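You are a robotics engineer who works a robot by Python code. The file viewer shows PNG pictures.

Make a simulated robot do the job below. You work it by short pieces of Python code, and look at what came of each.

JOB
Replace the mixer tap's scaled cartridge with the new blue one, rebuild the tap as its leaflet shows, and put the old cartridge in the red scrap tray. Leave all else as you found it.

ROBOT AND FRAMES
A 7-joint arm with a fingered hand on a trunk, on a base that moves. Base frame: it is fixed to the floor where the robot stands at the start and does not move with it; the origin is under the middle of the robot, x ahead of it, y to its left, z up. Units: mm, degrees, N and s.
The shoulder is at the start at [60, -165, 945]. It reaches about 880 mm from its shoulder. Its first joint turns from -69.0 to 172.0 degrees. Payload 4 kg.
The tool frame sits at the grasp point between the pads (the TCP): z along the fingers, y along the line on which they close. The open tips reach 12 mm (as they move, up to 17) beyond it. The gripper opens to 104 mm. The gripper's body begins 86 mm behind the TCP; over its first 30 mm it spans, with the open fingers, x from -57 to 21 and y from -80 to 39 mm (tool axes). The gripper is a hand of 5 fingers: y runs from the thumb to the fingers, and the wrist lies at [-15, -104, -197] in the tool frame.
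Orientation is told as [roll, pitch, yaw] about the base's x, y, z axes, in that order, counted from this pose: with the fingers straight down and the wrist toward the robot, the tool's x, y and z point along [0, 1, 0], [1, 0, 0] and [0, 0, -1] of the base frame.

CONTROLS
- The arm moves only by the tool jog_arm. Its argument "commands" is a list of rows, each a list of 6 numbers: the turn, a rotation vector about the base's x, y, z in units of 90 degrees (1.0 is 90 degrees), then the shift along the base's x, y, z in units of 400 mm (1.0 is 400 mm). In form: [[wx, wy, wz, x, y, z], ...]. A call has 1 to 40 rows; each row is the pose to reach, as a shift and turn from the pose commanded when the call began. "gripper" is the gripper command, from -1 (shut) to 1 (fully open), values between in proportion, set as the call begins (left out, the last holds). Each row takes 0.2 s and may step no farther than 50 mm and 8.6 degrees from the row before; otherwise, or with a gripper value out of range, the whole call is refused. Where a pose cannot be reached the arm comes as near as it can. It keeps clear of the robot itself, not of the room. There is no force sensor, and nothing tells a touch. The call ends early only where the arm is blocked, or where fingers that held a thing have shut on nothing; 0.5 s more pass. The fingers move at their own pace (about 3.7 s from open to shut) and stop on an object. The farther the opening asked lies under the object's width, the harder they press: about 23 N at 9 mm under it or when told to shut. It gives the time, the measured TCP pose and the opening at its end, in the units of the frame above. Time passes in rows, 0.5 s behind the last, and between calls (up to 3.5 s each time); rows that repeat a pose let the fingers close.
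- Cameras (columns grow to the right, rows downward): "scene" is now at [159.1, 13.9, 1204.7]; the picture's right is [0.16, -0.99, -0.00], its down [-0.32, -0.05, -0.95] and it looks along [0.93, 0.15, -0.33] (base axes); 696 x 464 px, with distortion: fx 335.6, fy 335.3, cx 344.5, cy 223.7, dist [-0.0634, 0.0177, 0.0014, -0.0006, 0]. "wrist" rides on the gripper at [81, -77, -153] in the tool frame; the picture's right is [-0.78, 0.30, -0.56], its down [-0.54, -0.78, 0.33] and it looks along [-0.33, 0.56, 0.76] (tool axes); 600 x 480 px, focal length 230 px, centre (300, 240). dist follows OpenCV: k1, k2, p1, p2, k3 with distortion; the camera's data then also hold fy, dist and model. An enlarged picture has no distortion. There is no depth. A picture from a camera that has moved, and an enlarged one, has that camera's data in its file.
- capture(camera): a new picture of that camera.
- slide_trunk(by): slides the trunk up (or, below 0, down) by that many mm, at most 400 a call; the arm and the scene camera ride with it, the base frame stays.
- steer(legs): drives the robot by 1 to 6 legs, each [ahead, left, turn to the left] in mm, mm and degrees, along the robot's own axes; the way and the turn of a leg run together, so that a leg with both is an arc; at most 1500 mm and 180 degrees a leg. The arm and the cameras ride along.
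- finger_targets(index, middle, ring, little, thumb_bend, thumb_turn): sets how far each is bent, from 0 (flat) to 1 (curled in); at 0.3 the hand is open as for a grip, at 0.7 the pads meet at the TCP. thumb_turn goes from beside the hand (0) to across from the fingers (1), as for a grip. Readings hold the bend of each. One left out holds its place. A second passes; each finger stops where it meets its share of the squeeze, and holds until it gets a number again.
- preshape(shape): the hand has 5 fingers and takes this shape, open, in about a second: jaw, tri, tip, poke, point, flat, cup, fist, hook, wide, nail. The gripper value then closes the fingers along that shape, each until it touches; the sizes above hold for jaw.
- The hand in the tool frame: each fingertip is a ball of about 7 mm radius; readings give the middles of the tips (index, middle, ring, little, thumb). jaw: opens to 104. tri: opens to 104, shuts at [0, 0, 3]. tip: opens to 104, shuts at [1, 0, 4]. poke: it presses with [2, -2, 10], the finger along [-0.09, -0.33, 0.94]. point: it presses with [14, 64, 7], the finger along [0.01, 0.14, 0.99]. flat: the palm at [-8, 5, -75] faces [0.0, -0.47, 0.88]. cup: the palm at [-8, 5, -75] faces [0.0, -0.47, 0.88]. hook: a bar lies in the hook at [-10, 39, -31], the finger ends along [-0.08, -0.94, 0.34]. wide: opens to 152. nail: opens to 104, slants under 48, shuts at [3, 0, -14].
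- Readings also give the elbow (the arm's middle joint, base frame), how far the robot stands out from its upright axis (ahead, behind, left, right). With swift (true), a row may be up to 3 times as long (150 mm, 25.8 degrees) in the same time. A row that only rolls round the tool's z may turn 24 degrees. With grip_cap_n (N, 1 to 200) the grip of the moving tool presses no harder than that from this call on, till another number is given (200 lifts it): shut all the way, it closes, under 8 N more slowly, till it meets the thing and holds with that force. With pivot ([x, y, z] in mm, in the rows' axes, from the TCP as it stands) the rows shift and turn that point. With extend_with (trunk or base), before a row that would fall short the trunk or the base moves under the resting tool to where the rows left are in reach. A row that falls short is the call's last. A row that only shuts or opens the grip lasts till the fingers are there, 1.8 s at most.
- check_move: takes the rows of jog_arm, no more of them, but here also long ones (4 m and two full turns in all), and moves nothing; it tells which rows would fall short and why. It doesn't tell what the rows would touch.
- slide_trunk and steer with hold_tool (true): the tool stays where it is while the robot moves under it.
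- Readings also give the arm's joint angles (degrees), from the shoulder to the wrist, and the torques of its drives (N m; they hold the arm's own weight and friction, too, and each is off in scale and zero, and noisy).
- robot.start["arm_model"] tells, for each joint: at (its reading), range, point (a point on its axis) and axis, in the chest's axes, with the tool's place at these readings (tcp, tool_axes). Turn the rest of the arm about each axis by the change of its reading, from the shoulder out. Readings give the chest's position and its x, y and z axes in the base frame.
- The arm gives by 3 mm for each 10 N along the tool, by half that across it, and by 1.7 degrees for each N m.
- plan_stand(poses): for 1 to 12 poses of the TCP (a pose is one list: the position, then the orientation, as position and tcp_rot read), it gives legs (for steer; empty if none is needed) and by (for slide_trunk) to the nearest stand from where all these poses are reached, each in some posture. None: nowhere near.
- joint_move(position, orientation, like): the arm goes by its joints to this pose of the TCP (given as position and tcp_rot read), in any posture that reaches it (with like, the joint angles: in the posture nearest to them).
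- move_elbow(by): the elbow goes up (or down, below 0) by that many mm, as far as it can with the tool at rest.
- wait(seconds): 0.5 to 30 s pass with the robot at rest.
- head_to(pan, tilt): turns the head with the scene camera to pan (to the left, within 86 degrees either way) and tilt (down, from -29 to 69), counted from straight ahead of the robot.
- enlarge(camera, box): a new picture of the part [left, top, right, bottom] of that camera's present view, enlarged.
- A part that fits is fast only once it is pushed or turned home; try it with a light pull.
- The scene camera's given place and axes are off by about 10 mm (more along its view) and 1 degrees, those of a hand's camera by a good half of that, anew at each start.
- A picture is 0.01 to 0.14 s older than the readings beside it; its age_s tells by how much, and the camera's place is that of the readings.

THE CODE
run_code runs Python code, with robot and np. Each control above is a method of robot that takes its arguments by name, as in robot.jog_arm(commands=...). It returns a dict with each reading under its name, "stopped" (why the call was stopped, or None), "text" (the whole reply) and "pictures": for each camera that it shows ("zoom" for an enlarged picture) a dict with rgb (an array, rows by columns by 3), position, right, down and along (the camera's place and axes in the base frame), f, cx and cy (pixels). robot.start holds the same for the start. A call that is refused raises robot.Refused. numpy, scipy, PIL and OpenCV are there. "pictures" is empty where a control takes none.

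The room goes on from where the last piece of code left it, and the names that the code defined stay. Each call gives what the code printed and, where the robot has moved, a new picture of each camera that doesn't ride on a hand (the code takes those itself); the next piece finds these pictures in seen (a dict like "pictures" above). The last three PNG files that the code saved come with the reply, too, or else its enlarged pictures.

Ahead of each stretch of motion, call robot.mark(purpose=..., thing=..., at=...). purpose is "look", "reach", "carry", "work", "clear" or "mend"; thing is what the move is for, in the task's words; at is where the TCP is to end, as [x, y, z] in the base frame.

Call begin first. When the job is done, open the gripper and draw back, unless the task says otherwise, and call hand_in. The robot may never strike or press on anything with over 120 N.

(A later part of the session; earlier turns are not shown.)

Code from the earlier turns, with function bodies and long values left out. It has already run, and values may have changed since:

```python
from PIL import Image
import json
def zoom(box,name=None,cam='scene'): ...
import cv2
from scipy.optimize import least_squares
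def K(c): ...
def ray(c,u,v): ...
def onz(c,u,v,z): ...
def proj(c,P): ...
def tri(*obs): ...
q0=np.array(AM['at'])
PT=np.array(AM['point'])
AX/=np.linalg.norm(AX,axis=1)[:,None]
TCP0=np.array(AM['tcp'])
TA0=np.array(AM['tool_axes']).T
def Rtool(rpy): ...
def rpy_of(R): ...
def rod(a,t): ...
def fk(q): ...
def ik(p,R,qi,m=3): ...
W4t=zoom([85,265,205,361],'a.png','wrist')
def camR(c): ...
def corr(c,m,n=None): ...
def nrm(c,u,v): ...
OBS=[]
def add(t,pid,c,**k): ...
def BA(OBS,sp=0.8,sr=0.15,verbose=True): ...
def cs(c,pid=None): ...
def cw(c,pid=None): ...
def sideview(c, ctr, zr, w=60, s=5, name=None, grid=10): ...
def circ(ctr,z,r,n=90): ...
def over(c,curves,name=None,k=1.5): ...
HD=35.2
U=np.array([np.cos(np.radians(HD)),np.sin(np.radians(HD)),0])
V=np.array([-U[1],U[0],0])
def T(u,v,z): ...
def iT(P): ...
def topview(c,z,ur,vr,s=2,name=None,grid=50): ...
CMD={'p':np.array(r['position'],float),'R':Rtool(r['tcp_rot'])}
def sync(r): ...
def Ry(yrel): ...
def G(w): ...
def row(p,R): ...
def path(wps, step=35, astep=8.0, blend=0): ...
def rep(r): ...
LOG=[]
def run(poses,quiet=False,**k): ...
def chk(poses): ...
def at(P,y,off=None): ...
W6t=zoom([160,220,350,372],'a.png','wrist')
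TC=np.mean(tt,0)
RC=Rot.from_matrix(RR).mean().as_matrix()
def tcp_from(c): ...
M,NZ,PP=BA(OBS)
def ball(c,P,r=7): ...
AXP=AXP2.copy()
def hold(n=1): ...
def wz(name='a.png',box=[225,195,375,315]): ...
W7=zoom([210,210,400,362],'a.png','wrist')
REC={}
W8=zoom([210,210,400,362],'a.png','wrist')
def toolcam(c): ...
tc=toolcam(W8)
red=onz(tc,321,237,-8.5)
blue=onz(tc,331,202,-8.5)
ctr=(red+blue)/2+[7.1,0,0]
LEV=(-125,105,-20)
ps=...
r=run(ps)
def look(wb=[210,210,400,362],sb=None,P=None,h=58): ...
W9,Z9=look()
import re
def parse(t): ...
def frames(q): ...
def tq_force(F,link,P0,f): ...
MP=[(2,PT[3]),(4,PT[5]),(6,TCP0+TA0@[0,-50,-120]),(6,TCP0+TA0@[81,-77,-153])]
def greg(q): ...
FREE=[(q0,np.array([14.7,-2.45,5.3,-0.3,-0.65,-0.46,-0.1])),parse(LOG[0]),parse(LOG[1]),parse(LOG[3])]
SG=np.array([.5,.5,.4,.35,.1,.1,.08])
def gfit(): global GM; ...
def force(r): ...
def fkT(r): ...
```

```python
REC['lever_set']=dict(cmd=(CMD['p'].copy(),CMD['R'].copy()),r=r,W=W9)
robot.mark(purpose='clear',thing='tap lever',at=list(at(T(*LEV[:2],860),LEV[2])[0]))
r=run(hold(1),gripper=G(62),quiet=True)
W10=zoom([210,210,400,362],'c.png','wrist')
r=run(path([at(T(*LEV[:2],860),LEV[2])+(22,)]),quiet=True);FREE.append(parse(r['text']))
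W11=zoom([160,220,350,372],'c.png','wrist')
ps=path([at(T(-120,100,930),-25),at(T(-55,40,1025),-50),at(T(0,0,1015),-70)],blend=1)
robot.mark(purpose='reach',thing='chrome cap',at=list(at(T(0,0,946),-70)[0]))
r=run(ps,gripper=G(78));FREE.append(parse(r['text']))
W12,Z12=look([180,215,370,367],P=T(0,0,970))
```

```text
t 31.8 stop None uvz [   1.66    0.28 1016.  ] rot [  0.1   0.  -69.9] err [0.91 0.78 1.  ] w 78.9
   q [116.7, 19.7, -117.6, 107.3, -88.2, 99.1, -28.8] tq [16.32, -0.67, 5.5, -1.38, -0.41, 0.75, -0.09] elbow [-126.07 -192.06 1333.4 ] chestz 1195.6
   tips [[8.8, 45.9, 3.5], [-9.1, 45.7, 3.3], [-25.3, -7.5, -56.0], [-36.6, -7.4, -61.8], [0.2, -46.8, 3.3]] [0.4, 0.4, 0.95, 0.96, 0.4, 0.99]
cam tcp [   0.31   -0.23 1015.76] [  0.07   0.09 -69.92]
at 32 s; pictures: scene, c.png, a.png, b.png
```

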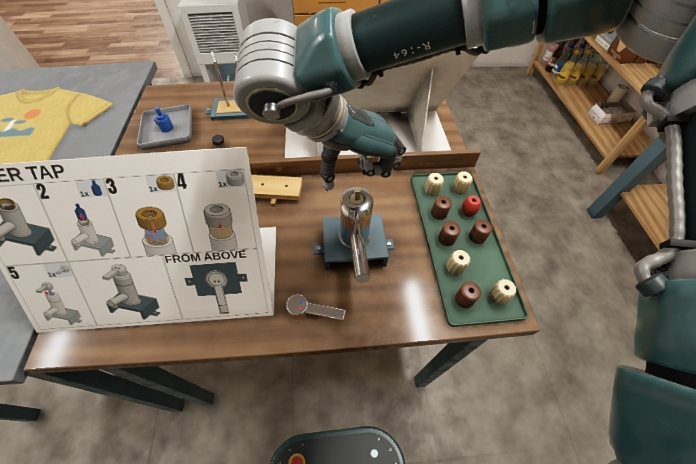

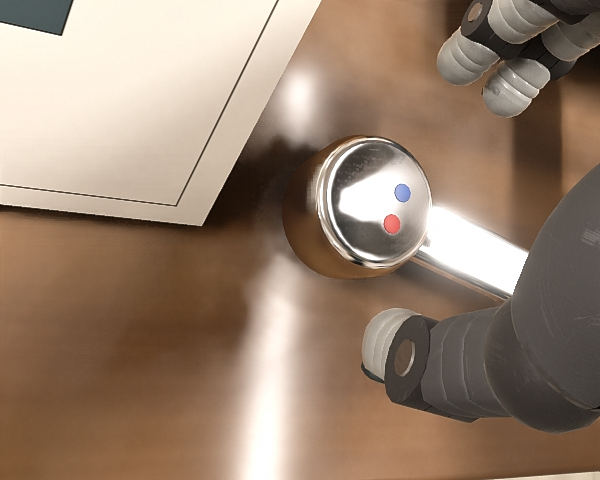

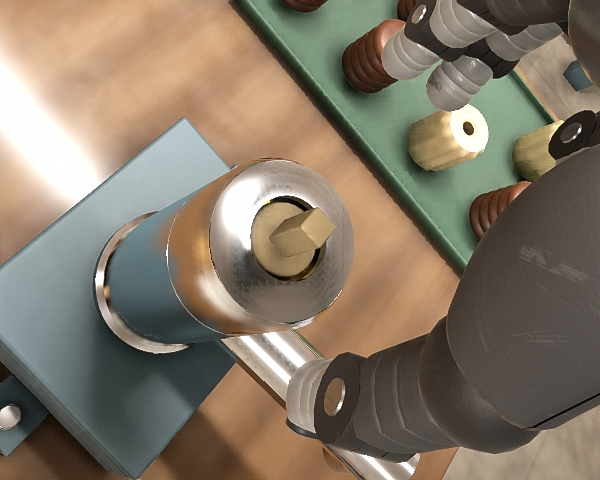

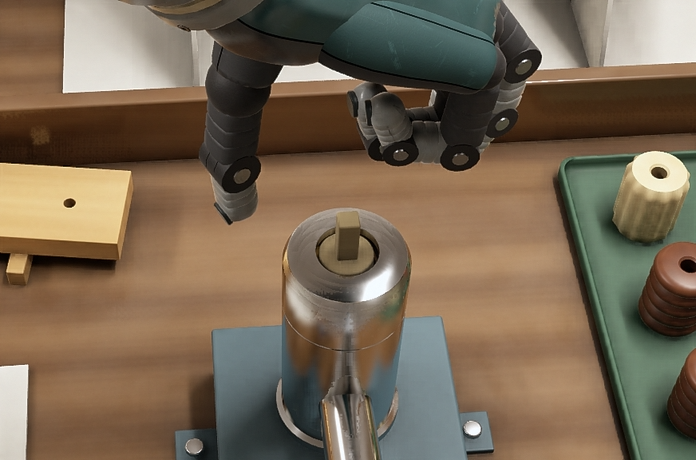

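```python
gfit()
P,e=tri((cw(W12),317,227),(cs(Z12,'s5'),347,219));print('stem top',iT(P),e)
W12s=zoom([230,250,330,330],'c.png','wrist')
robot.mark(purpose='reach',thing='chrome cap',at=list(at(T(0,0,947),-70)[0]))
r=run(path([at(T(0,0,947),-70)],step=22));FREE.append(parse(r['text']))
r=run(hold(1),gripper=-1);print(force(r)[0])
W13,Z13=look(P=T(0,0,970))
```

```text
stem top [ -0.3    0.45 980.45] [0.2, 0.2]
t 33.0 stop None uvz [ -0.41   3.95 944.6 ] rot [ -0.3  -0.2 -70. ] err [-2.89  2.58 -2.4 ] w 78.9
   q [109.2, 17.2, -121.5, 106.4, -94.1, 95.1, -24.1] tq [17.43, -0.1, 5.67, -0.15, -0.48, 0.73, -0.01] elbow [-109.37 -179.49 1293.7 ] chestz 1195.6
   tips [[8.8, 45.9, 3.5], [-9.1, 45.7, 3.3], [-25.3, -7.5, -56.0], [-36.6, -7.4, -61.8], [0.2, -46.8, 3.3]] [0.4, 0.4, 0.95, 0.96, 0.4, 0.99]
t 35.5 stop None uvz [ -1.47   3.47 945.1 ] rot [ -0.2  -0.2 -70. ] err [-3.49  1.58 -1.9 ] w 46.1
   q [109.2, 17.2, -121.5, 106.4, -94.1, 95.1, -24.1] tq [18.07, 0.66, 5.84, -0.88, -0.64, 0.96, -0.07] elbow [-109.37 -179.49 1293.7 ] chestz 1195.6
   tips [[10.3, 34.0, 4.1], [-9.1, 35.7, 4.7], [-25.5, -7.2, -61.1], [-35.9, -8.0, -66.5], [0.2, -26.6, 3.1]] [0.48, 0.48, 0.99, 1.0, 0.55, 1.0]
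[-0.39  1.19 -0.45 -0.05]
cam tcp [  0.77   2.86 945.24] [ -0.31  -0.09 -69.88]
at 35 s; pictures: scene, c.png, a.png, b.png
```

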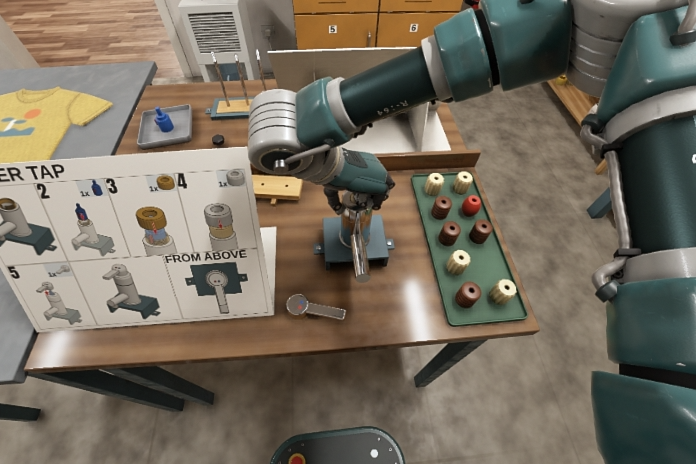

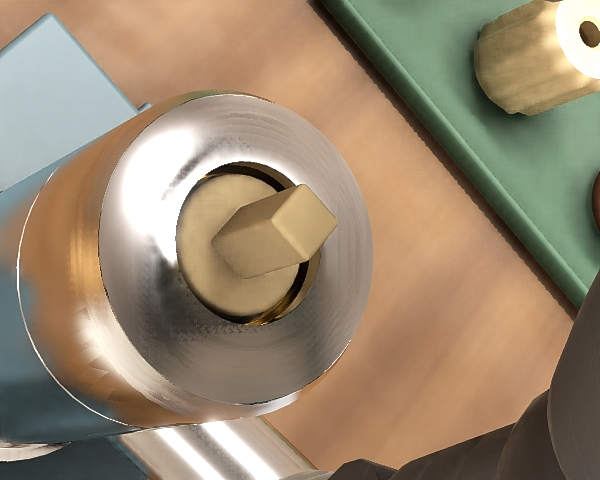

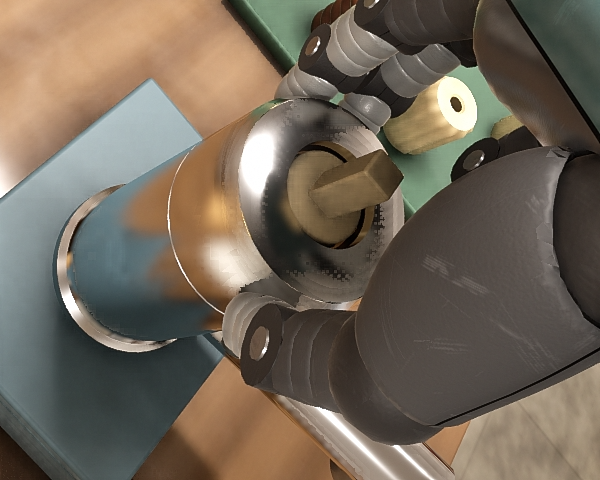

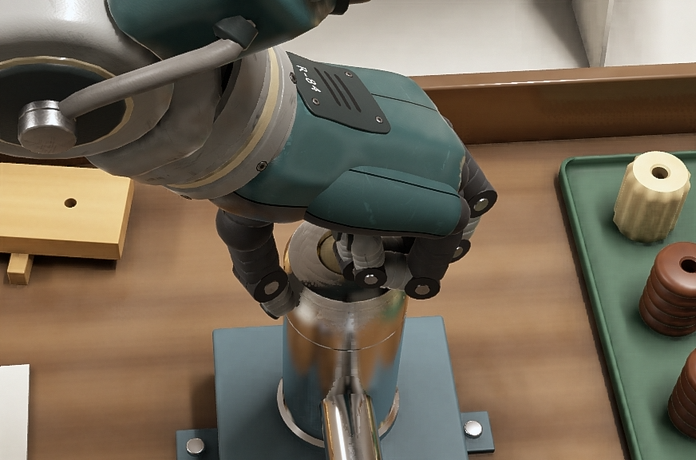

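```python
REC['cap_grip']=dict(cmd=(CMD['p'].copy(),CMD['R'].copy()),r=r,W=W13)
robot.mark(purpose='work',thing='chrome cap',at=list(at(T(0,2,1015),-70)[0]))
r=run(path([at(T(0,2,965),-70)+(5,)]));print(force(r)[0])
W14,Z14=look(P=T(0,0,970))
```

```text
t 36.6 stop None uvz [  0.49   5.39 964.2 ] rot [ -0.2  -0.2 -70. ] err [-1.84  2.64 -0.8 ] w 46.1
   q [111.0, 17.6, -120.2, 106.5, -92.5, 96.4, -25.3] tq [17.54, 0.42, 5.84, -0.31, -0.42, 0.78, -0.14] elbow [-114.05 -182.31 1305.2 ] chestz 1195.6
   tips [[8.8, 35.6, 3.7], [-9.1, 35.7, 4.7], [-25.1, -3.8, -64.9], [-37.3, -6.0, -69.6], [0.2, -26.6, 3.1]] [0.48, 0.48, 1.0, 1.0, 0.55, 1.0]
[ 0.18  0.1   0.25 -0.11]
cam tcp [  1.69   3.62 963.56] [ -0.32  -0.16 -69.89]
at 37 s; pictures: scene, a.png, b.png
```

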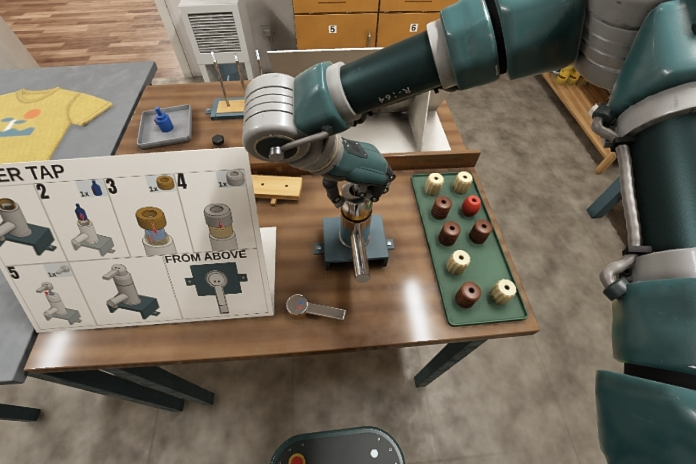

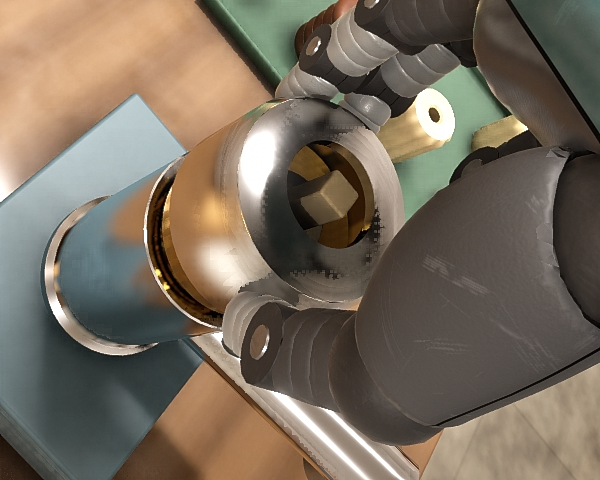

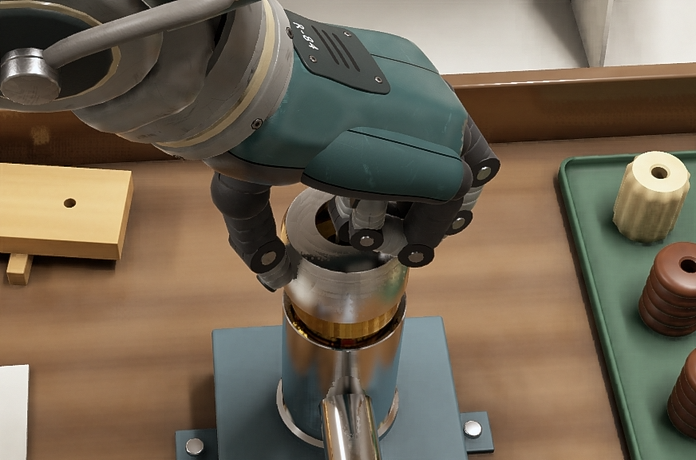

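```python
CAP=(-153,-60,-80)
ps=path([at(T(0,2,1016),-70)+(17,),at(T(-60,-30,1020),-75),at(T(-148,-60,940),-80),at(T(*CAP[:2],845),CAP[2]),at(T(*CAP[:2],818.5),CAP[2])+(7,)],blend=1)
robot.mark(purpose='carry',thing='chrome cap',at=list(ps[-1][0]))
r=run(ps);print(force(r)[0])
W15,Z15=look()
```

```text
t 40.2 stop None uvz [-154.66  -56.86  819.1 ] rot [  0.   -0.1 -80. ] err [-3.52  1.26  0.6 ] w 46.1
   q [94.3, 20.1, -133.0, 126.6, -105.9, 91.4, 11.5] tq [12.33, -0.6, 3.2, 1.86, -0.16, 0.09, -0.11] elbow [-100.15 -198.35 1208.1 ] chestz 1196.3
   tips [[8.8, 35.6, 3.7], [-9.1, 35.7, 4.7], [-25.1, -3.8, -64.9], [-37.3, -6.0, -69.6], [0.2, -26.6, 3.1]] [0.48, 0.48, 1.0, 1.0, 0.55, 1.0]
[-0.44  0.87  9.01 -0.05]
cam tcp [-153.39  -58.72  818.12] [ -0.05  -0.04 -79.88]
at 40 s; pictures: scene, a.png, b.png
```

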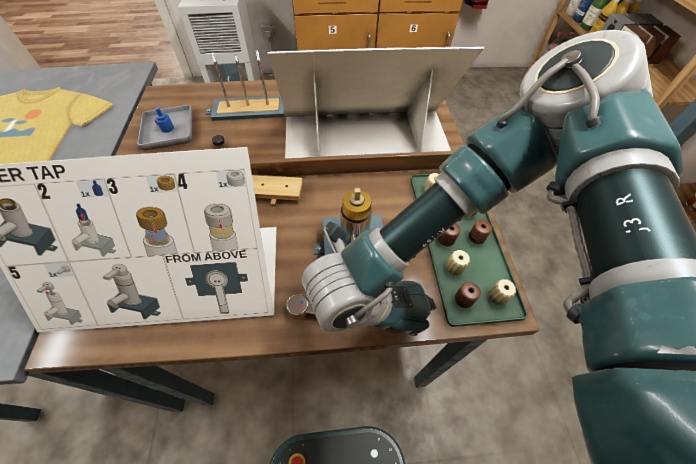

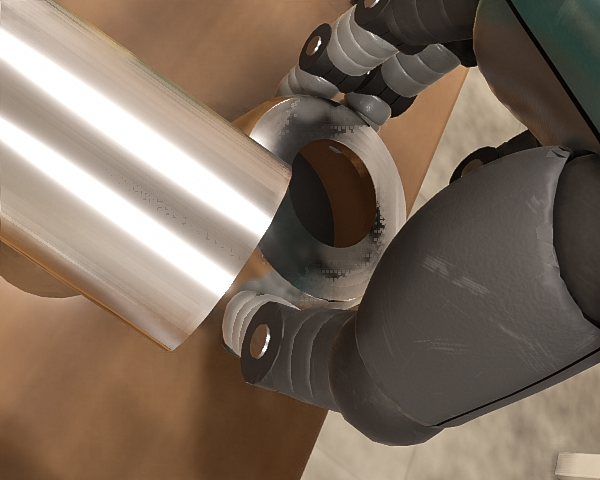

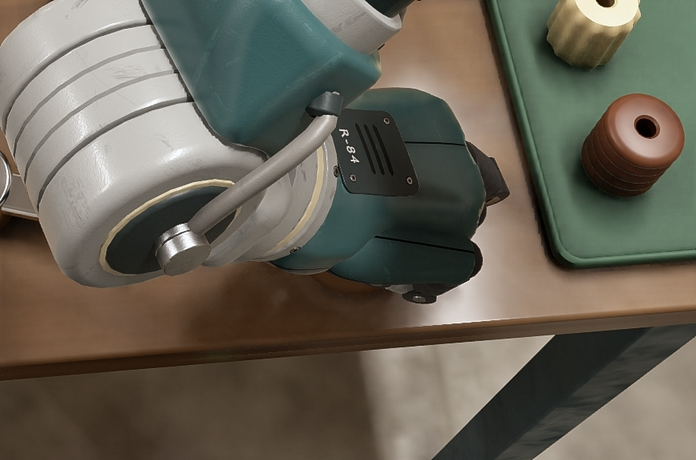

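```python
REC['cap_set']=dict(cmd=(CMD['p'].copy(),CMD['R'].copy()),r=r,W=W15)
Zn=zoom([298,165,414,242],'a.png')
c=cs(Zn,'s5')
over(c,[circ(AXP,955,23.5,40),circ(AXP,932,24,40),circ(AXP,926.5,27.3,50)],'b.png')
for y0 in (-220,-250,-280):
    pp=[at(T(*CAP[:2],900),-80),at(T(-80,-30,1020),-110),at(T(0,0,1020),-170),at(T(0,0,1010),y0),at(T(0,0,947),y0)]+[at(T(0,0,947),y) for y in np.arange(y0+15,76,15)]
    print(y0,len(pp),list(np.arange(y0+15,76,15))[-6:]);chk(pp)
```

```text
-220 24 [np.int64(-10), np.int64(5), np.int64(20), np.int64(35), np.int64(50), np.int64(65)]
would fall short: row 24 (row 24: joint 7 at its end (1 is at the shoulder); short by 0.0 mm and 7.0 degrees; another posture of the arm reaches the last pose; with extend_with the robot looks for a place from which the rows are in reach)
fingertips at the last pose, as now bent (base frame): [[797.0, 285.0, 943.0], [815.0, 288.0, 943.0], [838.0, 252.0, 1012.0], [850.0, 252.0, 1017.0], [817.0, 225.0, 943.0]]
-250 26 [np.int64(-10), np.int64(5), np.int64(20), np.int64(35), np.int64(50), np.int64(65)]
would fall short: row 26 (row 26: joint 7 at its end (1 is at the shoulder); short by 0.0 mm and 7.0 degrees; another posture of the arm reaches the last pose; with extend_with the robot looks for a place from which the rows are in reach)
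fingertips at the last pose, as now bent (base frame): [[797.0, 285.0, 943.0], [815.0, 288.0, 943.0], [838.0, 252.0, 1012.0], [850.0, 252.0, 1017.0], [817.0, 225.0, 943.0]]
-280 28 [np.int64(-10), np.int64(5), np.int64(20), np.int64(35), np.int64(50), np.int64(65)]
would fall short: row 4, 5, 6, 7, 28 (row 4: joint 7 at its end (1 is at the shoulder); short by 2.0 mm and 23.0 degrees; another posture of the arm reaches the last pose; with extend_with the robot looks for a place from which the rows are in reach)
fingertips at the last pose, as now bent (base frame): [[797.0, 285.0, 943.0], [815.0, 288.0, 943.0], [838.0, 252.0, 1012.0], [850.0, 252.0, 1017.0], [817.0, 225.0, 943.0]]
at 40 s; pictures: scene, a.png, b.png
```

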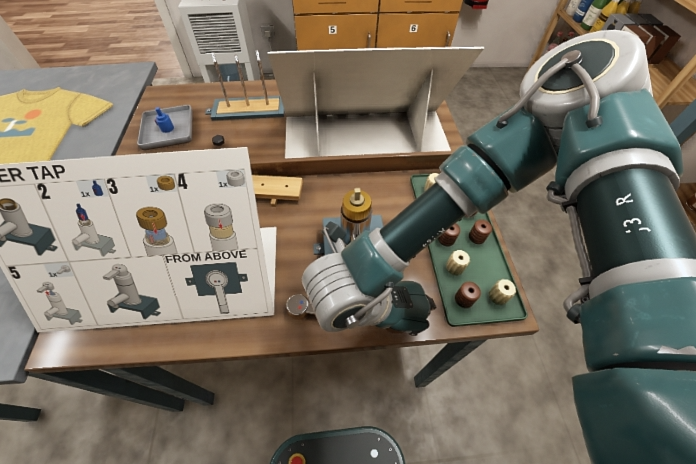

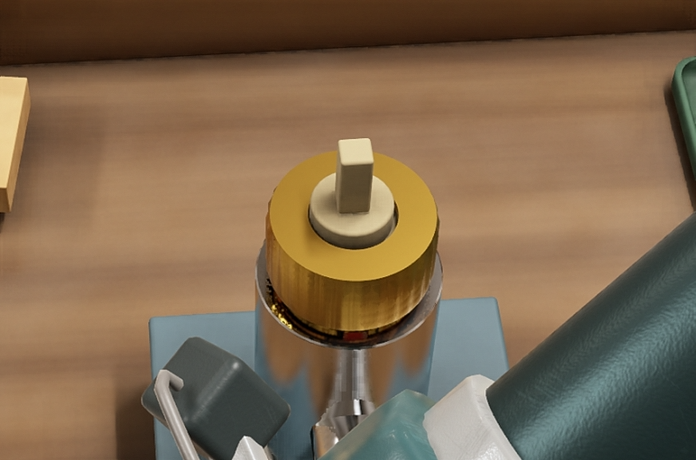

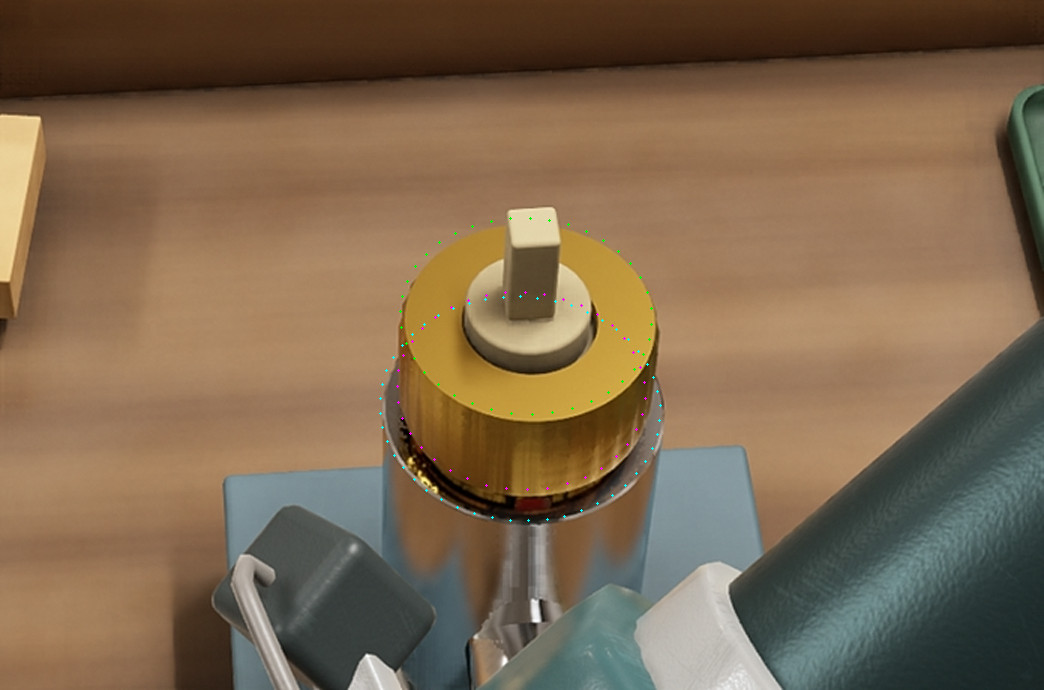

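```python
REC['nut0']=Zn
robot.mark(purpose='clear',thing='chrome cap',at=list(at(T(*CAP[:2],880),CAP[2])[0]))
r=run(hold(1),gripper=G(78),quiet=True)
ps=path([at(T(*CAP[:2],870),-80)+(25,),at(T(-145,-58,970),-104),at(T(-80,-30,1030),-152),at(T(0,0,1020),-224),at(T(0,0,995),-240)],blend=1)
robot.mark(purpose='reach',thing='brass nut',at=list(at(T(0,0,946),-240)[0]))
r=run(ps,gripper=G(74));print(force(r)[0]);FREE.append(parse(r['text']));gfit()
W16,Z16=look([180,215,370,367],P=T(0,0,970))
```

```text
t 46.9 stop None uvz [  0.13   2.1  994.9 ] rot [  0.2  -0.1 120.1] err [-0.9   2.24 -0.1 ] w 72.9
   q [112.3, 37.4, -123.4, 91.4, -32.4, 64.8, 91.9] tq [17.82, -1.65, 7.53, -0.72, 0.64, 0.01, -0.18] elbow [-158.45 -291.23 1293.3 ] chestz 1195.8
   tips [[9.4, 44.1, 4.1], [-8.9, 43.8, 3.6], [-25.4, -7.0, -54.7], [-36.1, -7.6, -62.7], [-0.5, -44.5, 3.6]] [0.41, 0.41, 0.95, 0.96, 0.42, 0.99]
[-0.1  -0.08 -0.33 -0.13]
cam tcp [ -3.13   2.29 994.17] [  0.16  -0.15 120.03]
at 47 s; pictures: scene, a.png, b.png
```

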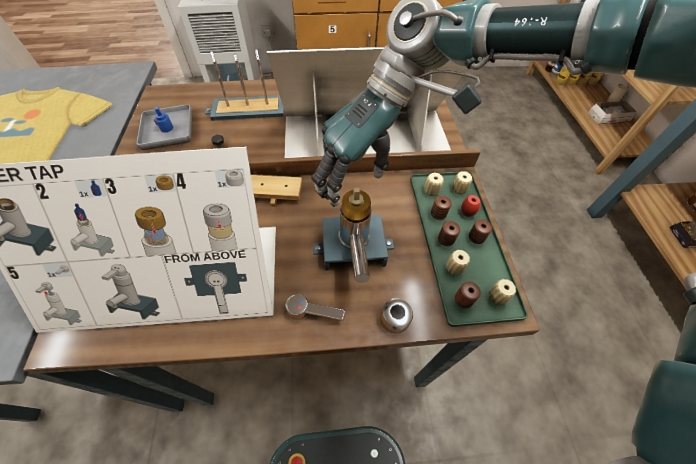

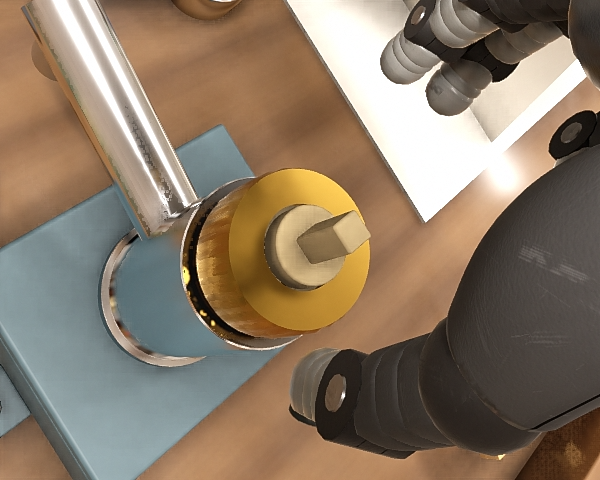

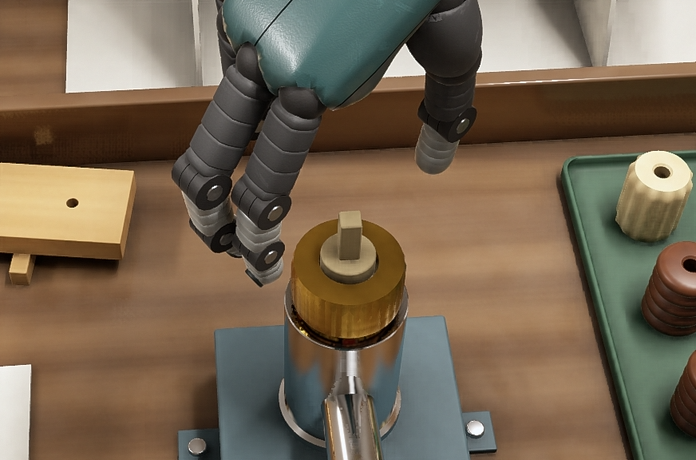

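```python
W16b=zoom([130,230,330,390],'a.png','wrist')
W16f=robot.capture(camera='wrist')['pictures']['wrist'];Image.fromarray(W16f['rgb']).save('b.png')
Z16b=zoom([270,240,444,356],'c.png')
```

```text
at 47 s; pictures: a.png, b.png, c.png
```

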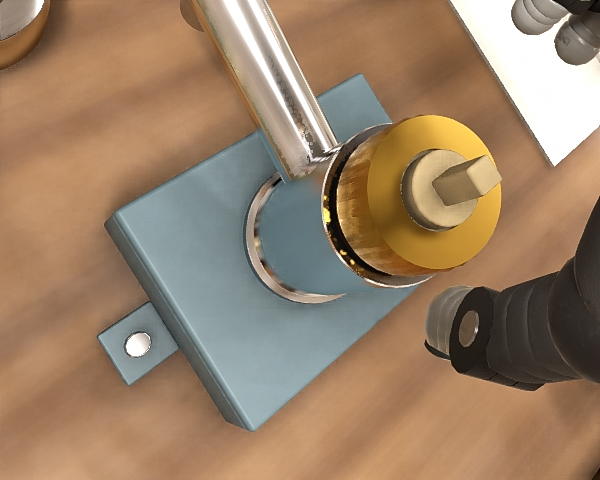

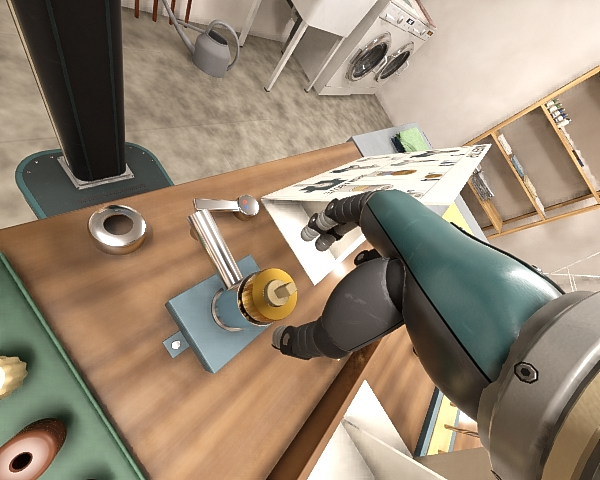

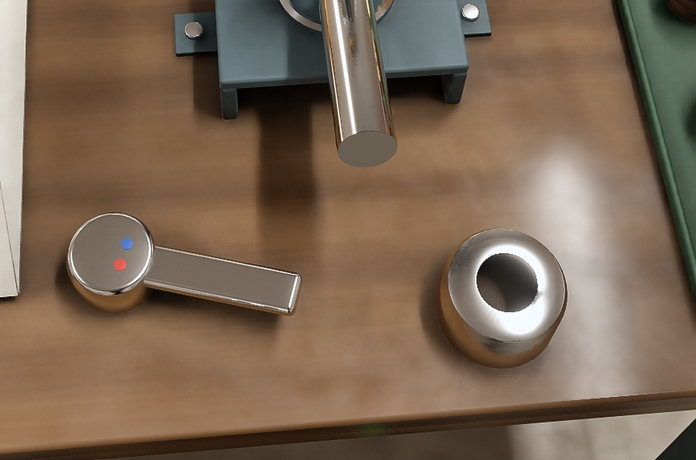

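```python
W16c=zoom([180,170,280,250],'a.png','wrist')
def dots(c,P=None,rad=40):
    im=c['rgb'].astype(int);R_,G_,B_=im[...,0],im[...,1],im[...,2];out=[]
    for m in ((R_>1.7*G_+10)&(R_>1.7*B_+10)&(abs(G_-B_)<0.12*R_+4)&(R_>90),(B_>1.4*R_+10)&(B_>1.25*G_+5)):
        m=m.astype(np.uint8)
        if P is not None:
            u,v=P;mm=np.zeros_like(m);cv2.circle(mm,(int(u),int(v)),rad,1,-1);m*=mm
        n,lab,st,cen=cv2.connectedComponentsWithStats(m)
        out.append(tuple(cen[1+np.argmax(st[1:,4])]) if n>1 else None)
    return out
d11=dots(W11,(397,208));d16=dots(Z16b,(123,254));d16c=dots(W16c,(400,215));d7=dots(W7,(328,220));print(d11,d16,d16c,d7)
add('w','w16',W16b,Rs=(137,344),BR=(252,430),FL=(361,74),stem=(484,174))
add('w','w16',W16c,red2=d16c[0],blue2=d16c[1])
add('w','w11',W11,red2=d11[0],blue2=d11[1])
add('w','w7',W7,red=d7[0],blue=d7[1],BR=(53,101))
add('s','s16',Z16b,red2=d16[0],blue2=d16[1],Ls=(193,29),Rs=(470,11),sp=(367,149))
add('s','s16',Z16,stem=(350,219),A=(662,172),BL=(215,329),BR=(444,317))
add('w','w4',W4t,FL=(81,216));add('w','w6',W6t,FL=(236,452))
add('w','w12',W12,stem=(317,227),BR=(185,118),Ls=(9,416),G=(468,128))
add('w','w13',W13,stem=(381,174),BR=(151,78),G=(457,104))
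M,NZ,PP=BA(OBS,sp=1.0)
print(iT((PP['Ls']+PP['Rs'])/2),iT(PP['stem']))
```

```text
[(np.float64(391.6171171171171), np.float64(223.7972972972973)), (np.float64(405.2289156626506), np.float64(192.56626506024097))] [(np.float64(119.44144144144144), np.float64(264.2972972972973)), (np.float64(126.63888888888889), np.float64(243.49074074074073))] [(np.float64(387.9541984732824), np.float64(190.83587786259542)), (np.float64(397.1185185185185), np.float64(223.7888888888889))] [(np.float64(322.6949685534591), np.float64(236.72012578616352)), (np.float64(332.56470588235294), np.float64(202.10980392156864))]
rms px 0.4693924321800189 worst [('w0', 'A', array([1.72, 0.86])), ('s4', 'E', array([-1.69,  0.72])), ('w0', 'F', array([-0.72, -1.31]))]
mount [[-0.23  0.76 -0.45 -0.24 -5.78  9.88]
 [-0.25  0.23 -0.26 -3.1   1.48  1.03]] [0.13 0.13 0.12 1.39 2.4  2.03 0.11 0.12 0.12 1.61 1.1  2.2 ]
s0 [-0.02  0.01  0.   -0.12  0.17  0.  ]
s1 [ 0.01 -0.02  0.02  0.46 -0.07  0.01]
s16 [ 0.01  0.01 -0.01 -0.23  0.1  -0.23]
s3 [-0.02  0.01 -0.03  0.07  0.11  0.  ]
s4 [ 0.   -0.02  0.01 -0.02 -0.41  0.4 ]
s5 [ 0.    0.03 -0.   -0.16 -0.01 -0.12]
w0 [-0.07  0.03 -0.12 -0.02  0.39  0.22]
w11 [-0.02 -0.06  0.01 -0.73  0.28 -0.09]
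w12 [-0.01 -0.05  0.07 -0.77 -0.59 -0.34]
w13 [-0.01 -0.03  0.02  0.53  0.94 -0.06]
w16 [ 0.13 -0.03 -0.14  0.29  0.12 -0.03]
w4 [-0.04  0.1   0.06 -0.34  0.29  0.45]
w6 [-0.01  0.03  0.11 -0.21 -0.73 -0.01]
w7 [ 0.02  0.04 -0.04  1.13 -0.61 -0.1 ]
A [1035.15  167.51  848.31] [1.13 0.86 2.89]
B [1072.99  113.81  848.21] [1.31 0.95 2.95]
BL [821.26 325.04 839.25] [0.81 0.76 2.75]
BR [890.   228.24 838.65] [0.74 0.69 2.76]
C [981.85 129.37 847.67] [1.01 0.81 2.84]
D [1020.21   75.15  847.8 ] [1.18 0.9  2.9 ]
E [928.29  91.07 847.57] [0.96 0.79 2.81]
F [966.13  36.96 847.83] [1.15 0.95 2.96]
FL [741.23 268.25 838.96] [0.73 0.7  2.9 ]
G [873.87  52.97 847.81] [0.87 0.77 2.76]
H [819.39  15.06 849.13] [0.99 0.81 2.96]
I [857.66 -39.62 847.82] [1.19 0.94 3.12]
Ls [774.01 307.31 806.29] [0.72 0.71 2.72]
Rs [857.35 189.29 806.88] [0.78 0.72 2.87]
blue [812.74 240.15 985.92] [0.62 0.61 2.69]
blue2 [656.45 264.41 826.22] [0.82 0.74 2.96]
red [806.91 248.34 986.08] [0.62 0.61 2.69]
red2 [646.59 261.81 825.49] [0.82 0.75 2.96]
sp [721.38 181.51 895.44] [0.77 0.66 2.6 ]
stem [815.51 248.97 978.27] [0.59 0.64 2.7 ]
[  0.3   -1.08 806.58] [  0.55  -0.44 978.27]
at 47 s; pictures: a.png
```

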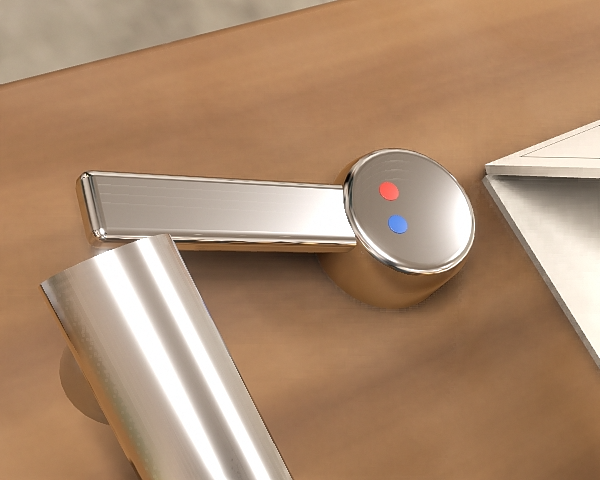

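```python
AXP=np.array([815.6,248.7]);O_=np.r_[AXP,0];ZT=800
robot.mark(purpose='reach',thing='brass nut',at=list(at(T(0,0,945),-240)[0]))
r=run(path([at(T(1,-2,945.5),-240)],step=18),gripper=G(68));FREE.append(parse(r['text']));gfit()
r=run(hold(1),gripper=-1);print(force(r)[0]);print(r['text'])
W17,Z17=look(sb=[298,165,414,242])
```

```text
t 48.0 stop None uvz [  1.95   3.28 944.5 ] rot [  0.2  -0.4 120.1] err [-2.06  5.31 -1.  ] w 67.1
   q [107.3, 36.4, -125.5, 90.2, -33.5, 60.6, 88.1] tq [18.51, -1.02, 6.73, -0.05, 0.5, -0.02, -0.01] elbow [-149.62 -282.88 1271.2 ] chestz 1196.7
   tips [[9.3, 40.7, 3.9], [-8.6, 41.3, 4.0], [-25.4, -7.0, -54.7], [-37.2, -7.9, -61.0], [0.3, -42.2, 2.9]] [0.44, 0.44, 0.95, 0.96, 0.44, 0.99]
t 49.9 stop None uvz [  2.05   3.08 944.9 ] rot [  0.2  -0.3 120. ] err [-1.86  5.21 -0.6 ] w 38.7
   q [107.4, 36.4, -125.5, 90.2, -33.6, 60.5, 88.2] tq [18.51, -1.55, 6.86, 0.04, 0.65, 0.17, -0.09] elbow [-149.75 -283.76 1271.  ] chestz 1196.7
   tips [[8.0, 26.1, 3.8], [-9.1, 24.0, 3.0], [-24.8, -8.2, -60.0], [-35.9, -7.9, -66.6], [0.4, -31.1, 2.8]] [0.56, 0.56, 0.99, 1.0, 0.55, 1.0]
[ 0.57 -0.43 -0.34 -0.06]
time_s: 49.9
position: [815.5, 252.4, 944.9]
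tcp_rot: [0.2, -0.3, 155.2]
width: 38.7
shape: tri
bend: [0.56, 0.56, 0.99, 1.0, 0.55, 1.0]
fingertips: [[8.0, 26.1, 3.8], [-9.1, 24.0, 3.0], [-24.8, -8.2, -60.0], [-35.9, -7.9, -66.6], [0.4, -31.1, 2.8]]
joint angles: [107.4, 36.4, -125.5, 90.2, -33.6, 60.5, 88.2]
joint torques: [18.51, -1.55, 6.86, 0.04, 0.65, 0.17, -0.09]
elbow: [856.8, -69.5, 1271.0]
joints allow a turn about the tool's z of: [50.0, -280.0]
trunk travel left (down, up): [-691.0, 219.0]
robot x, y, heading: [377.6, 15.1, 36.6]
stands out: [612.0, 240.0, 240.0, 438.0]
chest position: [382.0, 15.7, 1196.7]
chest axes: [[0.802, 0.5973, -0.0031], [-0.5973, 0.802, 0.0024], [0.0039, -0.0001, 1.0]]
head pan, tilt: [-6.0, 54.9]
cam tcp [ -2.06   1.81 943.69] [  0.11  -0.11 120.13]
at 50 s; pictures: scene, a.png, b.png
```

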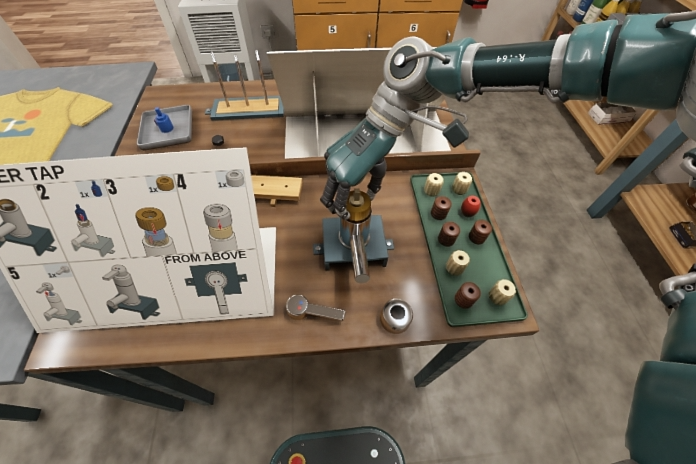

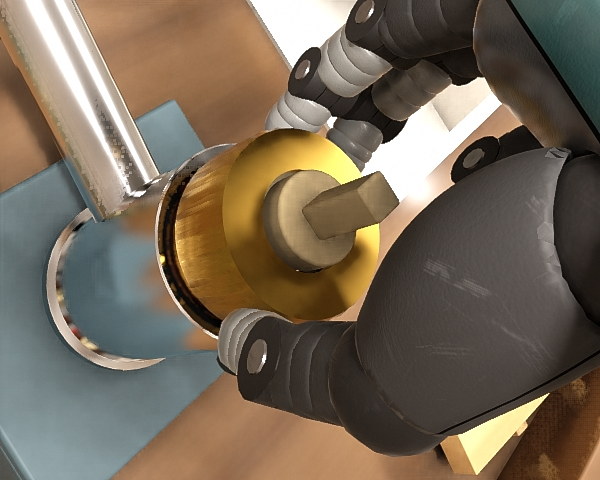

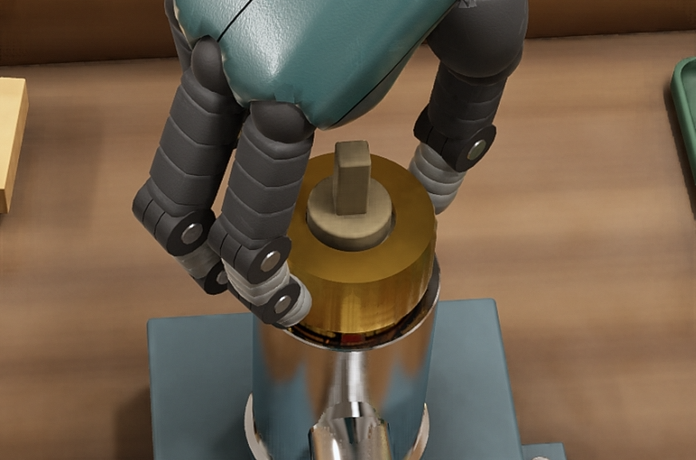

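```python
from scipy.ndimage import map_coordinates,gaussian_filter
def edgefit(c,ctr,r,a0=0,a1=360,win=2.0,free=(0,1),n=90,it=3,name=None,nrmv=None,wts=(1,1,1)):
    # fit a circle (normal along z) to colour edges; x=(cx,cy,cz,r)
    x=np.r_[np.array(ctr,float),r];im=gaussian_filter(c['rgb'].astype(float),(0.8,0.8,0))
    segs=a0 if isinstance(a0,(list,tuple)) else [(a0,a1)]
    t=np.radians(np.concatenate([np.linspace(a,b,max(4,int(n*abs(b-a)/360))) for a,b in segs]));D=np.c_[np.cos(t),np.sin(t),0*t]
    for k in range(it):
        s=np.linspace(-win,win,41)*(1 if k==0 else 0.5);pts=[]
        for d in D:
            uv=proj(c,x[:3]+np.outer(x[3]+s,d))
            pr=np.stack([map_coordinates(im[...,j],[uv[:,1],uv[:,0]],order=1)*wts[j] for j in range(3)],1)
            g=np.linalg.norm(np.gradient(pr,axis=0),axis=1);pts.append(uv[np.argmax(g)])
        rays=np.array([ray(c,*p)[1] for p in pts]);o=np.array(c['position'])
        def f(y):
            xx=x.copy();xx[list(free)]=y;P=o+rays*((xx[2]-o[2])/rays[:,2:]);return np.linalg.norm(P[:,:2]-xx[:2],axis=1)-xx[3]
        so=least_squares(f,x[list(free)],loss='cauchy',f_scale=0.15);x[list(free)]=so.x
    if name:
        imo=over(c,[circ(x,x[2],x[3],60)])
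        for u,v in pts: cv2.circle(imo,(int((u+.5)*1.5),int((v+.5)*1.5)),1,(255,0,255),-1)
        Image.fromarray(imo).save(name)
    return x,round(float(np.median(np.abs(so.fun))),2)
# the nut's top edge: radius from two views
a,e=edgefit(cw(W16,'w16'),T(0,0,952),23,free=(0,1,3));print(iT(a[:3]),a[3],e)
b,e=edgefit(cs(Z16,'s16'),T(0,0,952),23,free=(0,1,3));print(iT(b[:3]),b[3],e)
tc=toolcam(W17);print(onz(tc,379,198,-34))
print(edgefit(tc,[0,-2.5,-8],a[3],[(-55,140)],name='a.png'))
print(edgefit(tc,[0,-2.5,-8],a[3],[(-55,140),(-125,-100)],free=(0,1,2)))
```

```text
[ -0.27  -0.25 952.  ] 23.676920504890052 0.05
[ -0.3   -0.29 952.  ] 23.564469880961337 0.1
[ -1.03  -2.5  -34.  ]
(array([-0.03, -2.68, -8.  , 23.68]), 0.05)
(array([ 0.07, -2.87, -8.28, 23.68]), 0.08)
at 50 s; pictures: a.png
```

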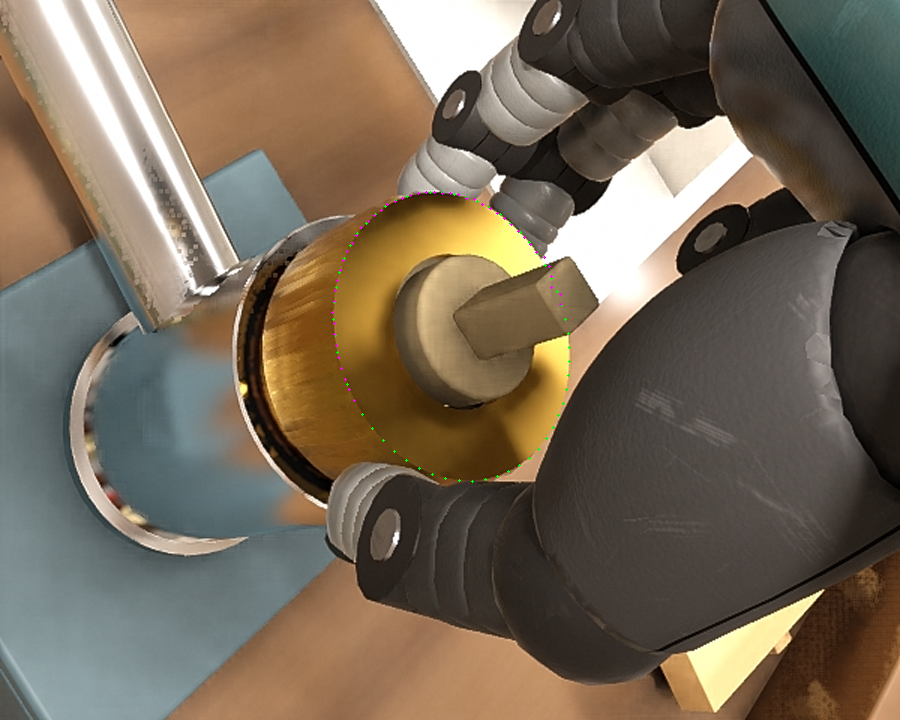

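```python
def turn(y0,y1,z0,z1,c0,c1,off,st=8.4):
    n=int(np.ceil(abs(y1-y0)/st));c0=np.array(c0,float);c1=np.array(c1,float)
    return [at(T(*(c0+(c1-c0)*i/n),z0+(z1-z0)*i/n),y0+(y1-y0)*i/n,off) for i in range(1,n+1)]
robot.mark(purpose='work',thing='brass nut',at=list(T(0,0,948)))
NO=[0,-2.7,0]
r=run(turn(-240,-156,945.5,946.2,(1.9,-4.6),(1.3,-3.8),NO));print(force(r)[0])
W18,Z18=look(sb=[298,165,414,242])
RN=23.65
def nutfit(W,g=[0,-2.5,-8],name=None): return edgefit(toolcam(W),g,RN,[(-55,140),(-125,-100)],free=(0,1,2),name=name)
print(nutfit(W18))
```

```text
t 52.3 stop None uvz [ -1.69   0.21 945.7 ] rot [  -0.3   -0.3 -155.9] err [-3.37  3.87 -0.5 ] w 37.6
   q [103.0, 17.1, -120.5, 77.6, -52.4, 100.1, 28.5] tq [21.11, 1.73, 4.69, -2.12, -0.68, 1.55, 0.03] elbow [-101.26 -178.59 1257.3 ] chestz 1194.5
   tips [[8.6, 25.7, 4.7], [-9.3, 24.3, 3.9], [-25.5, -5.3, -65.3], [-37.0, -5.9, -71.2], [0.4, -31.1, 2.8]] [0.56, 0.56, 1.0, 1.0, 0.55, 1.0]
[ 1.27  5.29 -2.   -0.12]
cam tcp [ -1.74  -2.34 945.07] [  -0.28   -0.28 -155.85]
(array([-1.19, -2.1 , -6.4 , 23.65]), 0.05)
at 52 s; pictures: scene, a.png, b.png
```

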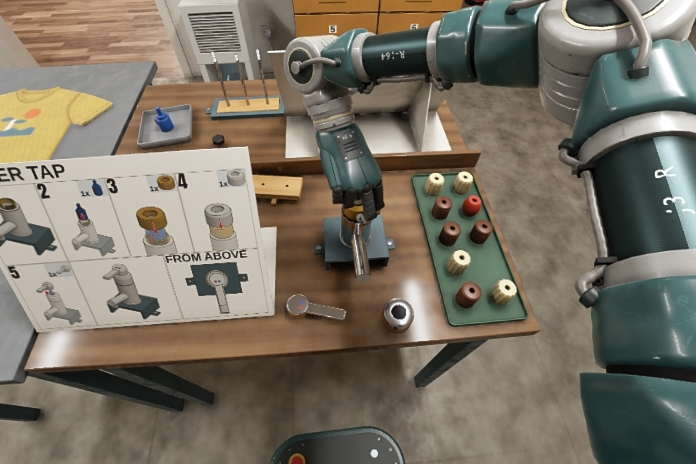

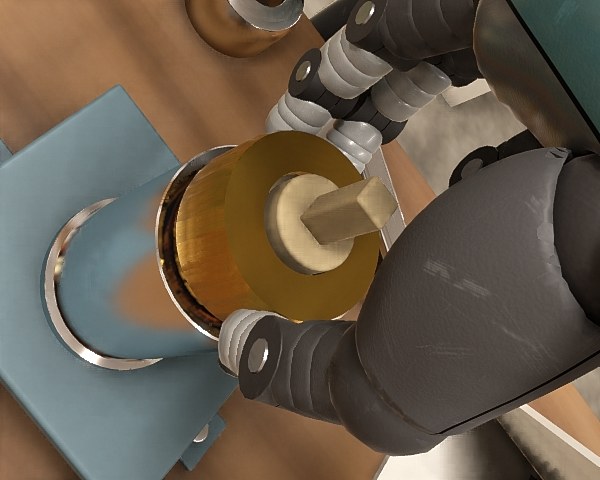

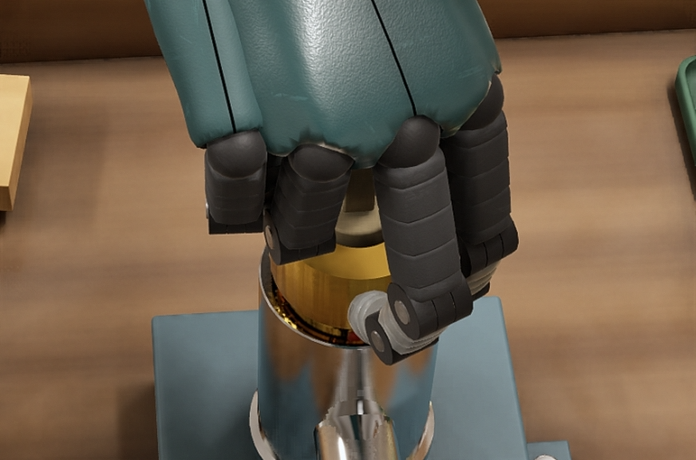

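```python
ps=turn(-156,-106,946.2,947,(1.3,-3.8),(1.0,-2.3),NO)+turn(-106,45,947,949.5,(1.0,-2.3),(0.5,-2.3),NO)
r=run(ps);print(force(r)[0])
W19,Z19=look(sb=[298,165,414,242])
print(nutfit(W19))
```

```text
t 57.5 stop None uvz [  2.87   0.42 946.1 ] rot [-0.2 -0.2 45. ] err [-0.09  0.93 -3.4 ] w 36.6
   q [111.3, 49.5, -125.4, 119.7, -111.0, 34.4, -142.5] tq [16.64, -3.75, 10.23, 1.17, -0.18, -2.03, 0.06] elbow [-198.8  -344.62 1270.  ] chestz 1195.2
   tips [[8.6, 25.7, 4.7], [-9.3, 24.3, 3.9], [-25.5, -5.3, -65.3], [-37.0, -5.9, -71.2], [1.3, -30.5, 2.7]] [0.56, 0.57, 1.0, 1.0, 0.55, 1.0]
[-2.67 -4.31 -4.5  -0.05]
cam tcp [  3.34   1.28 946.17] [-0.36 -0.2  45.18]
(array([-0.34, -2.84, -6.26, 23.65]), 0.06)
at 57 s; pictures: scene, a.png, b.png
```

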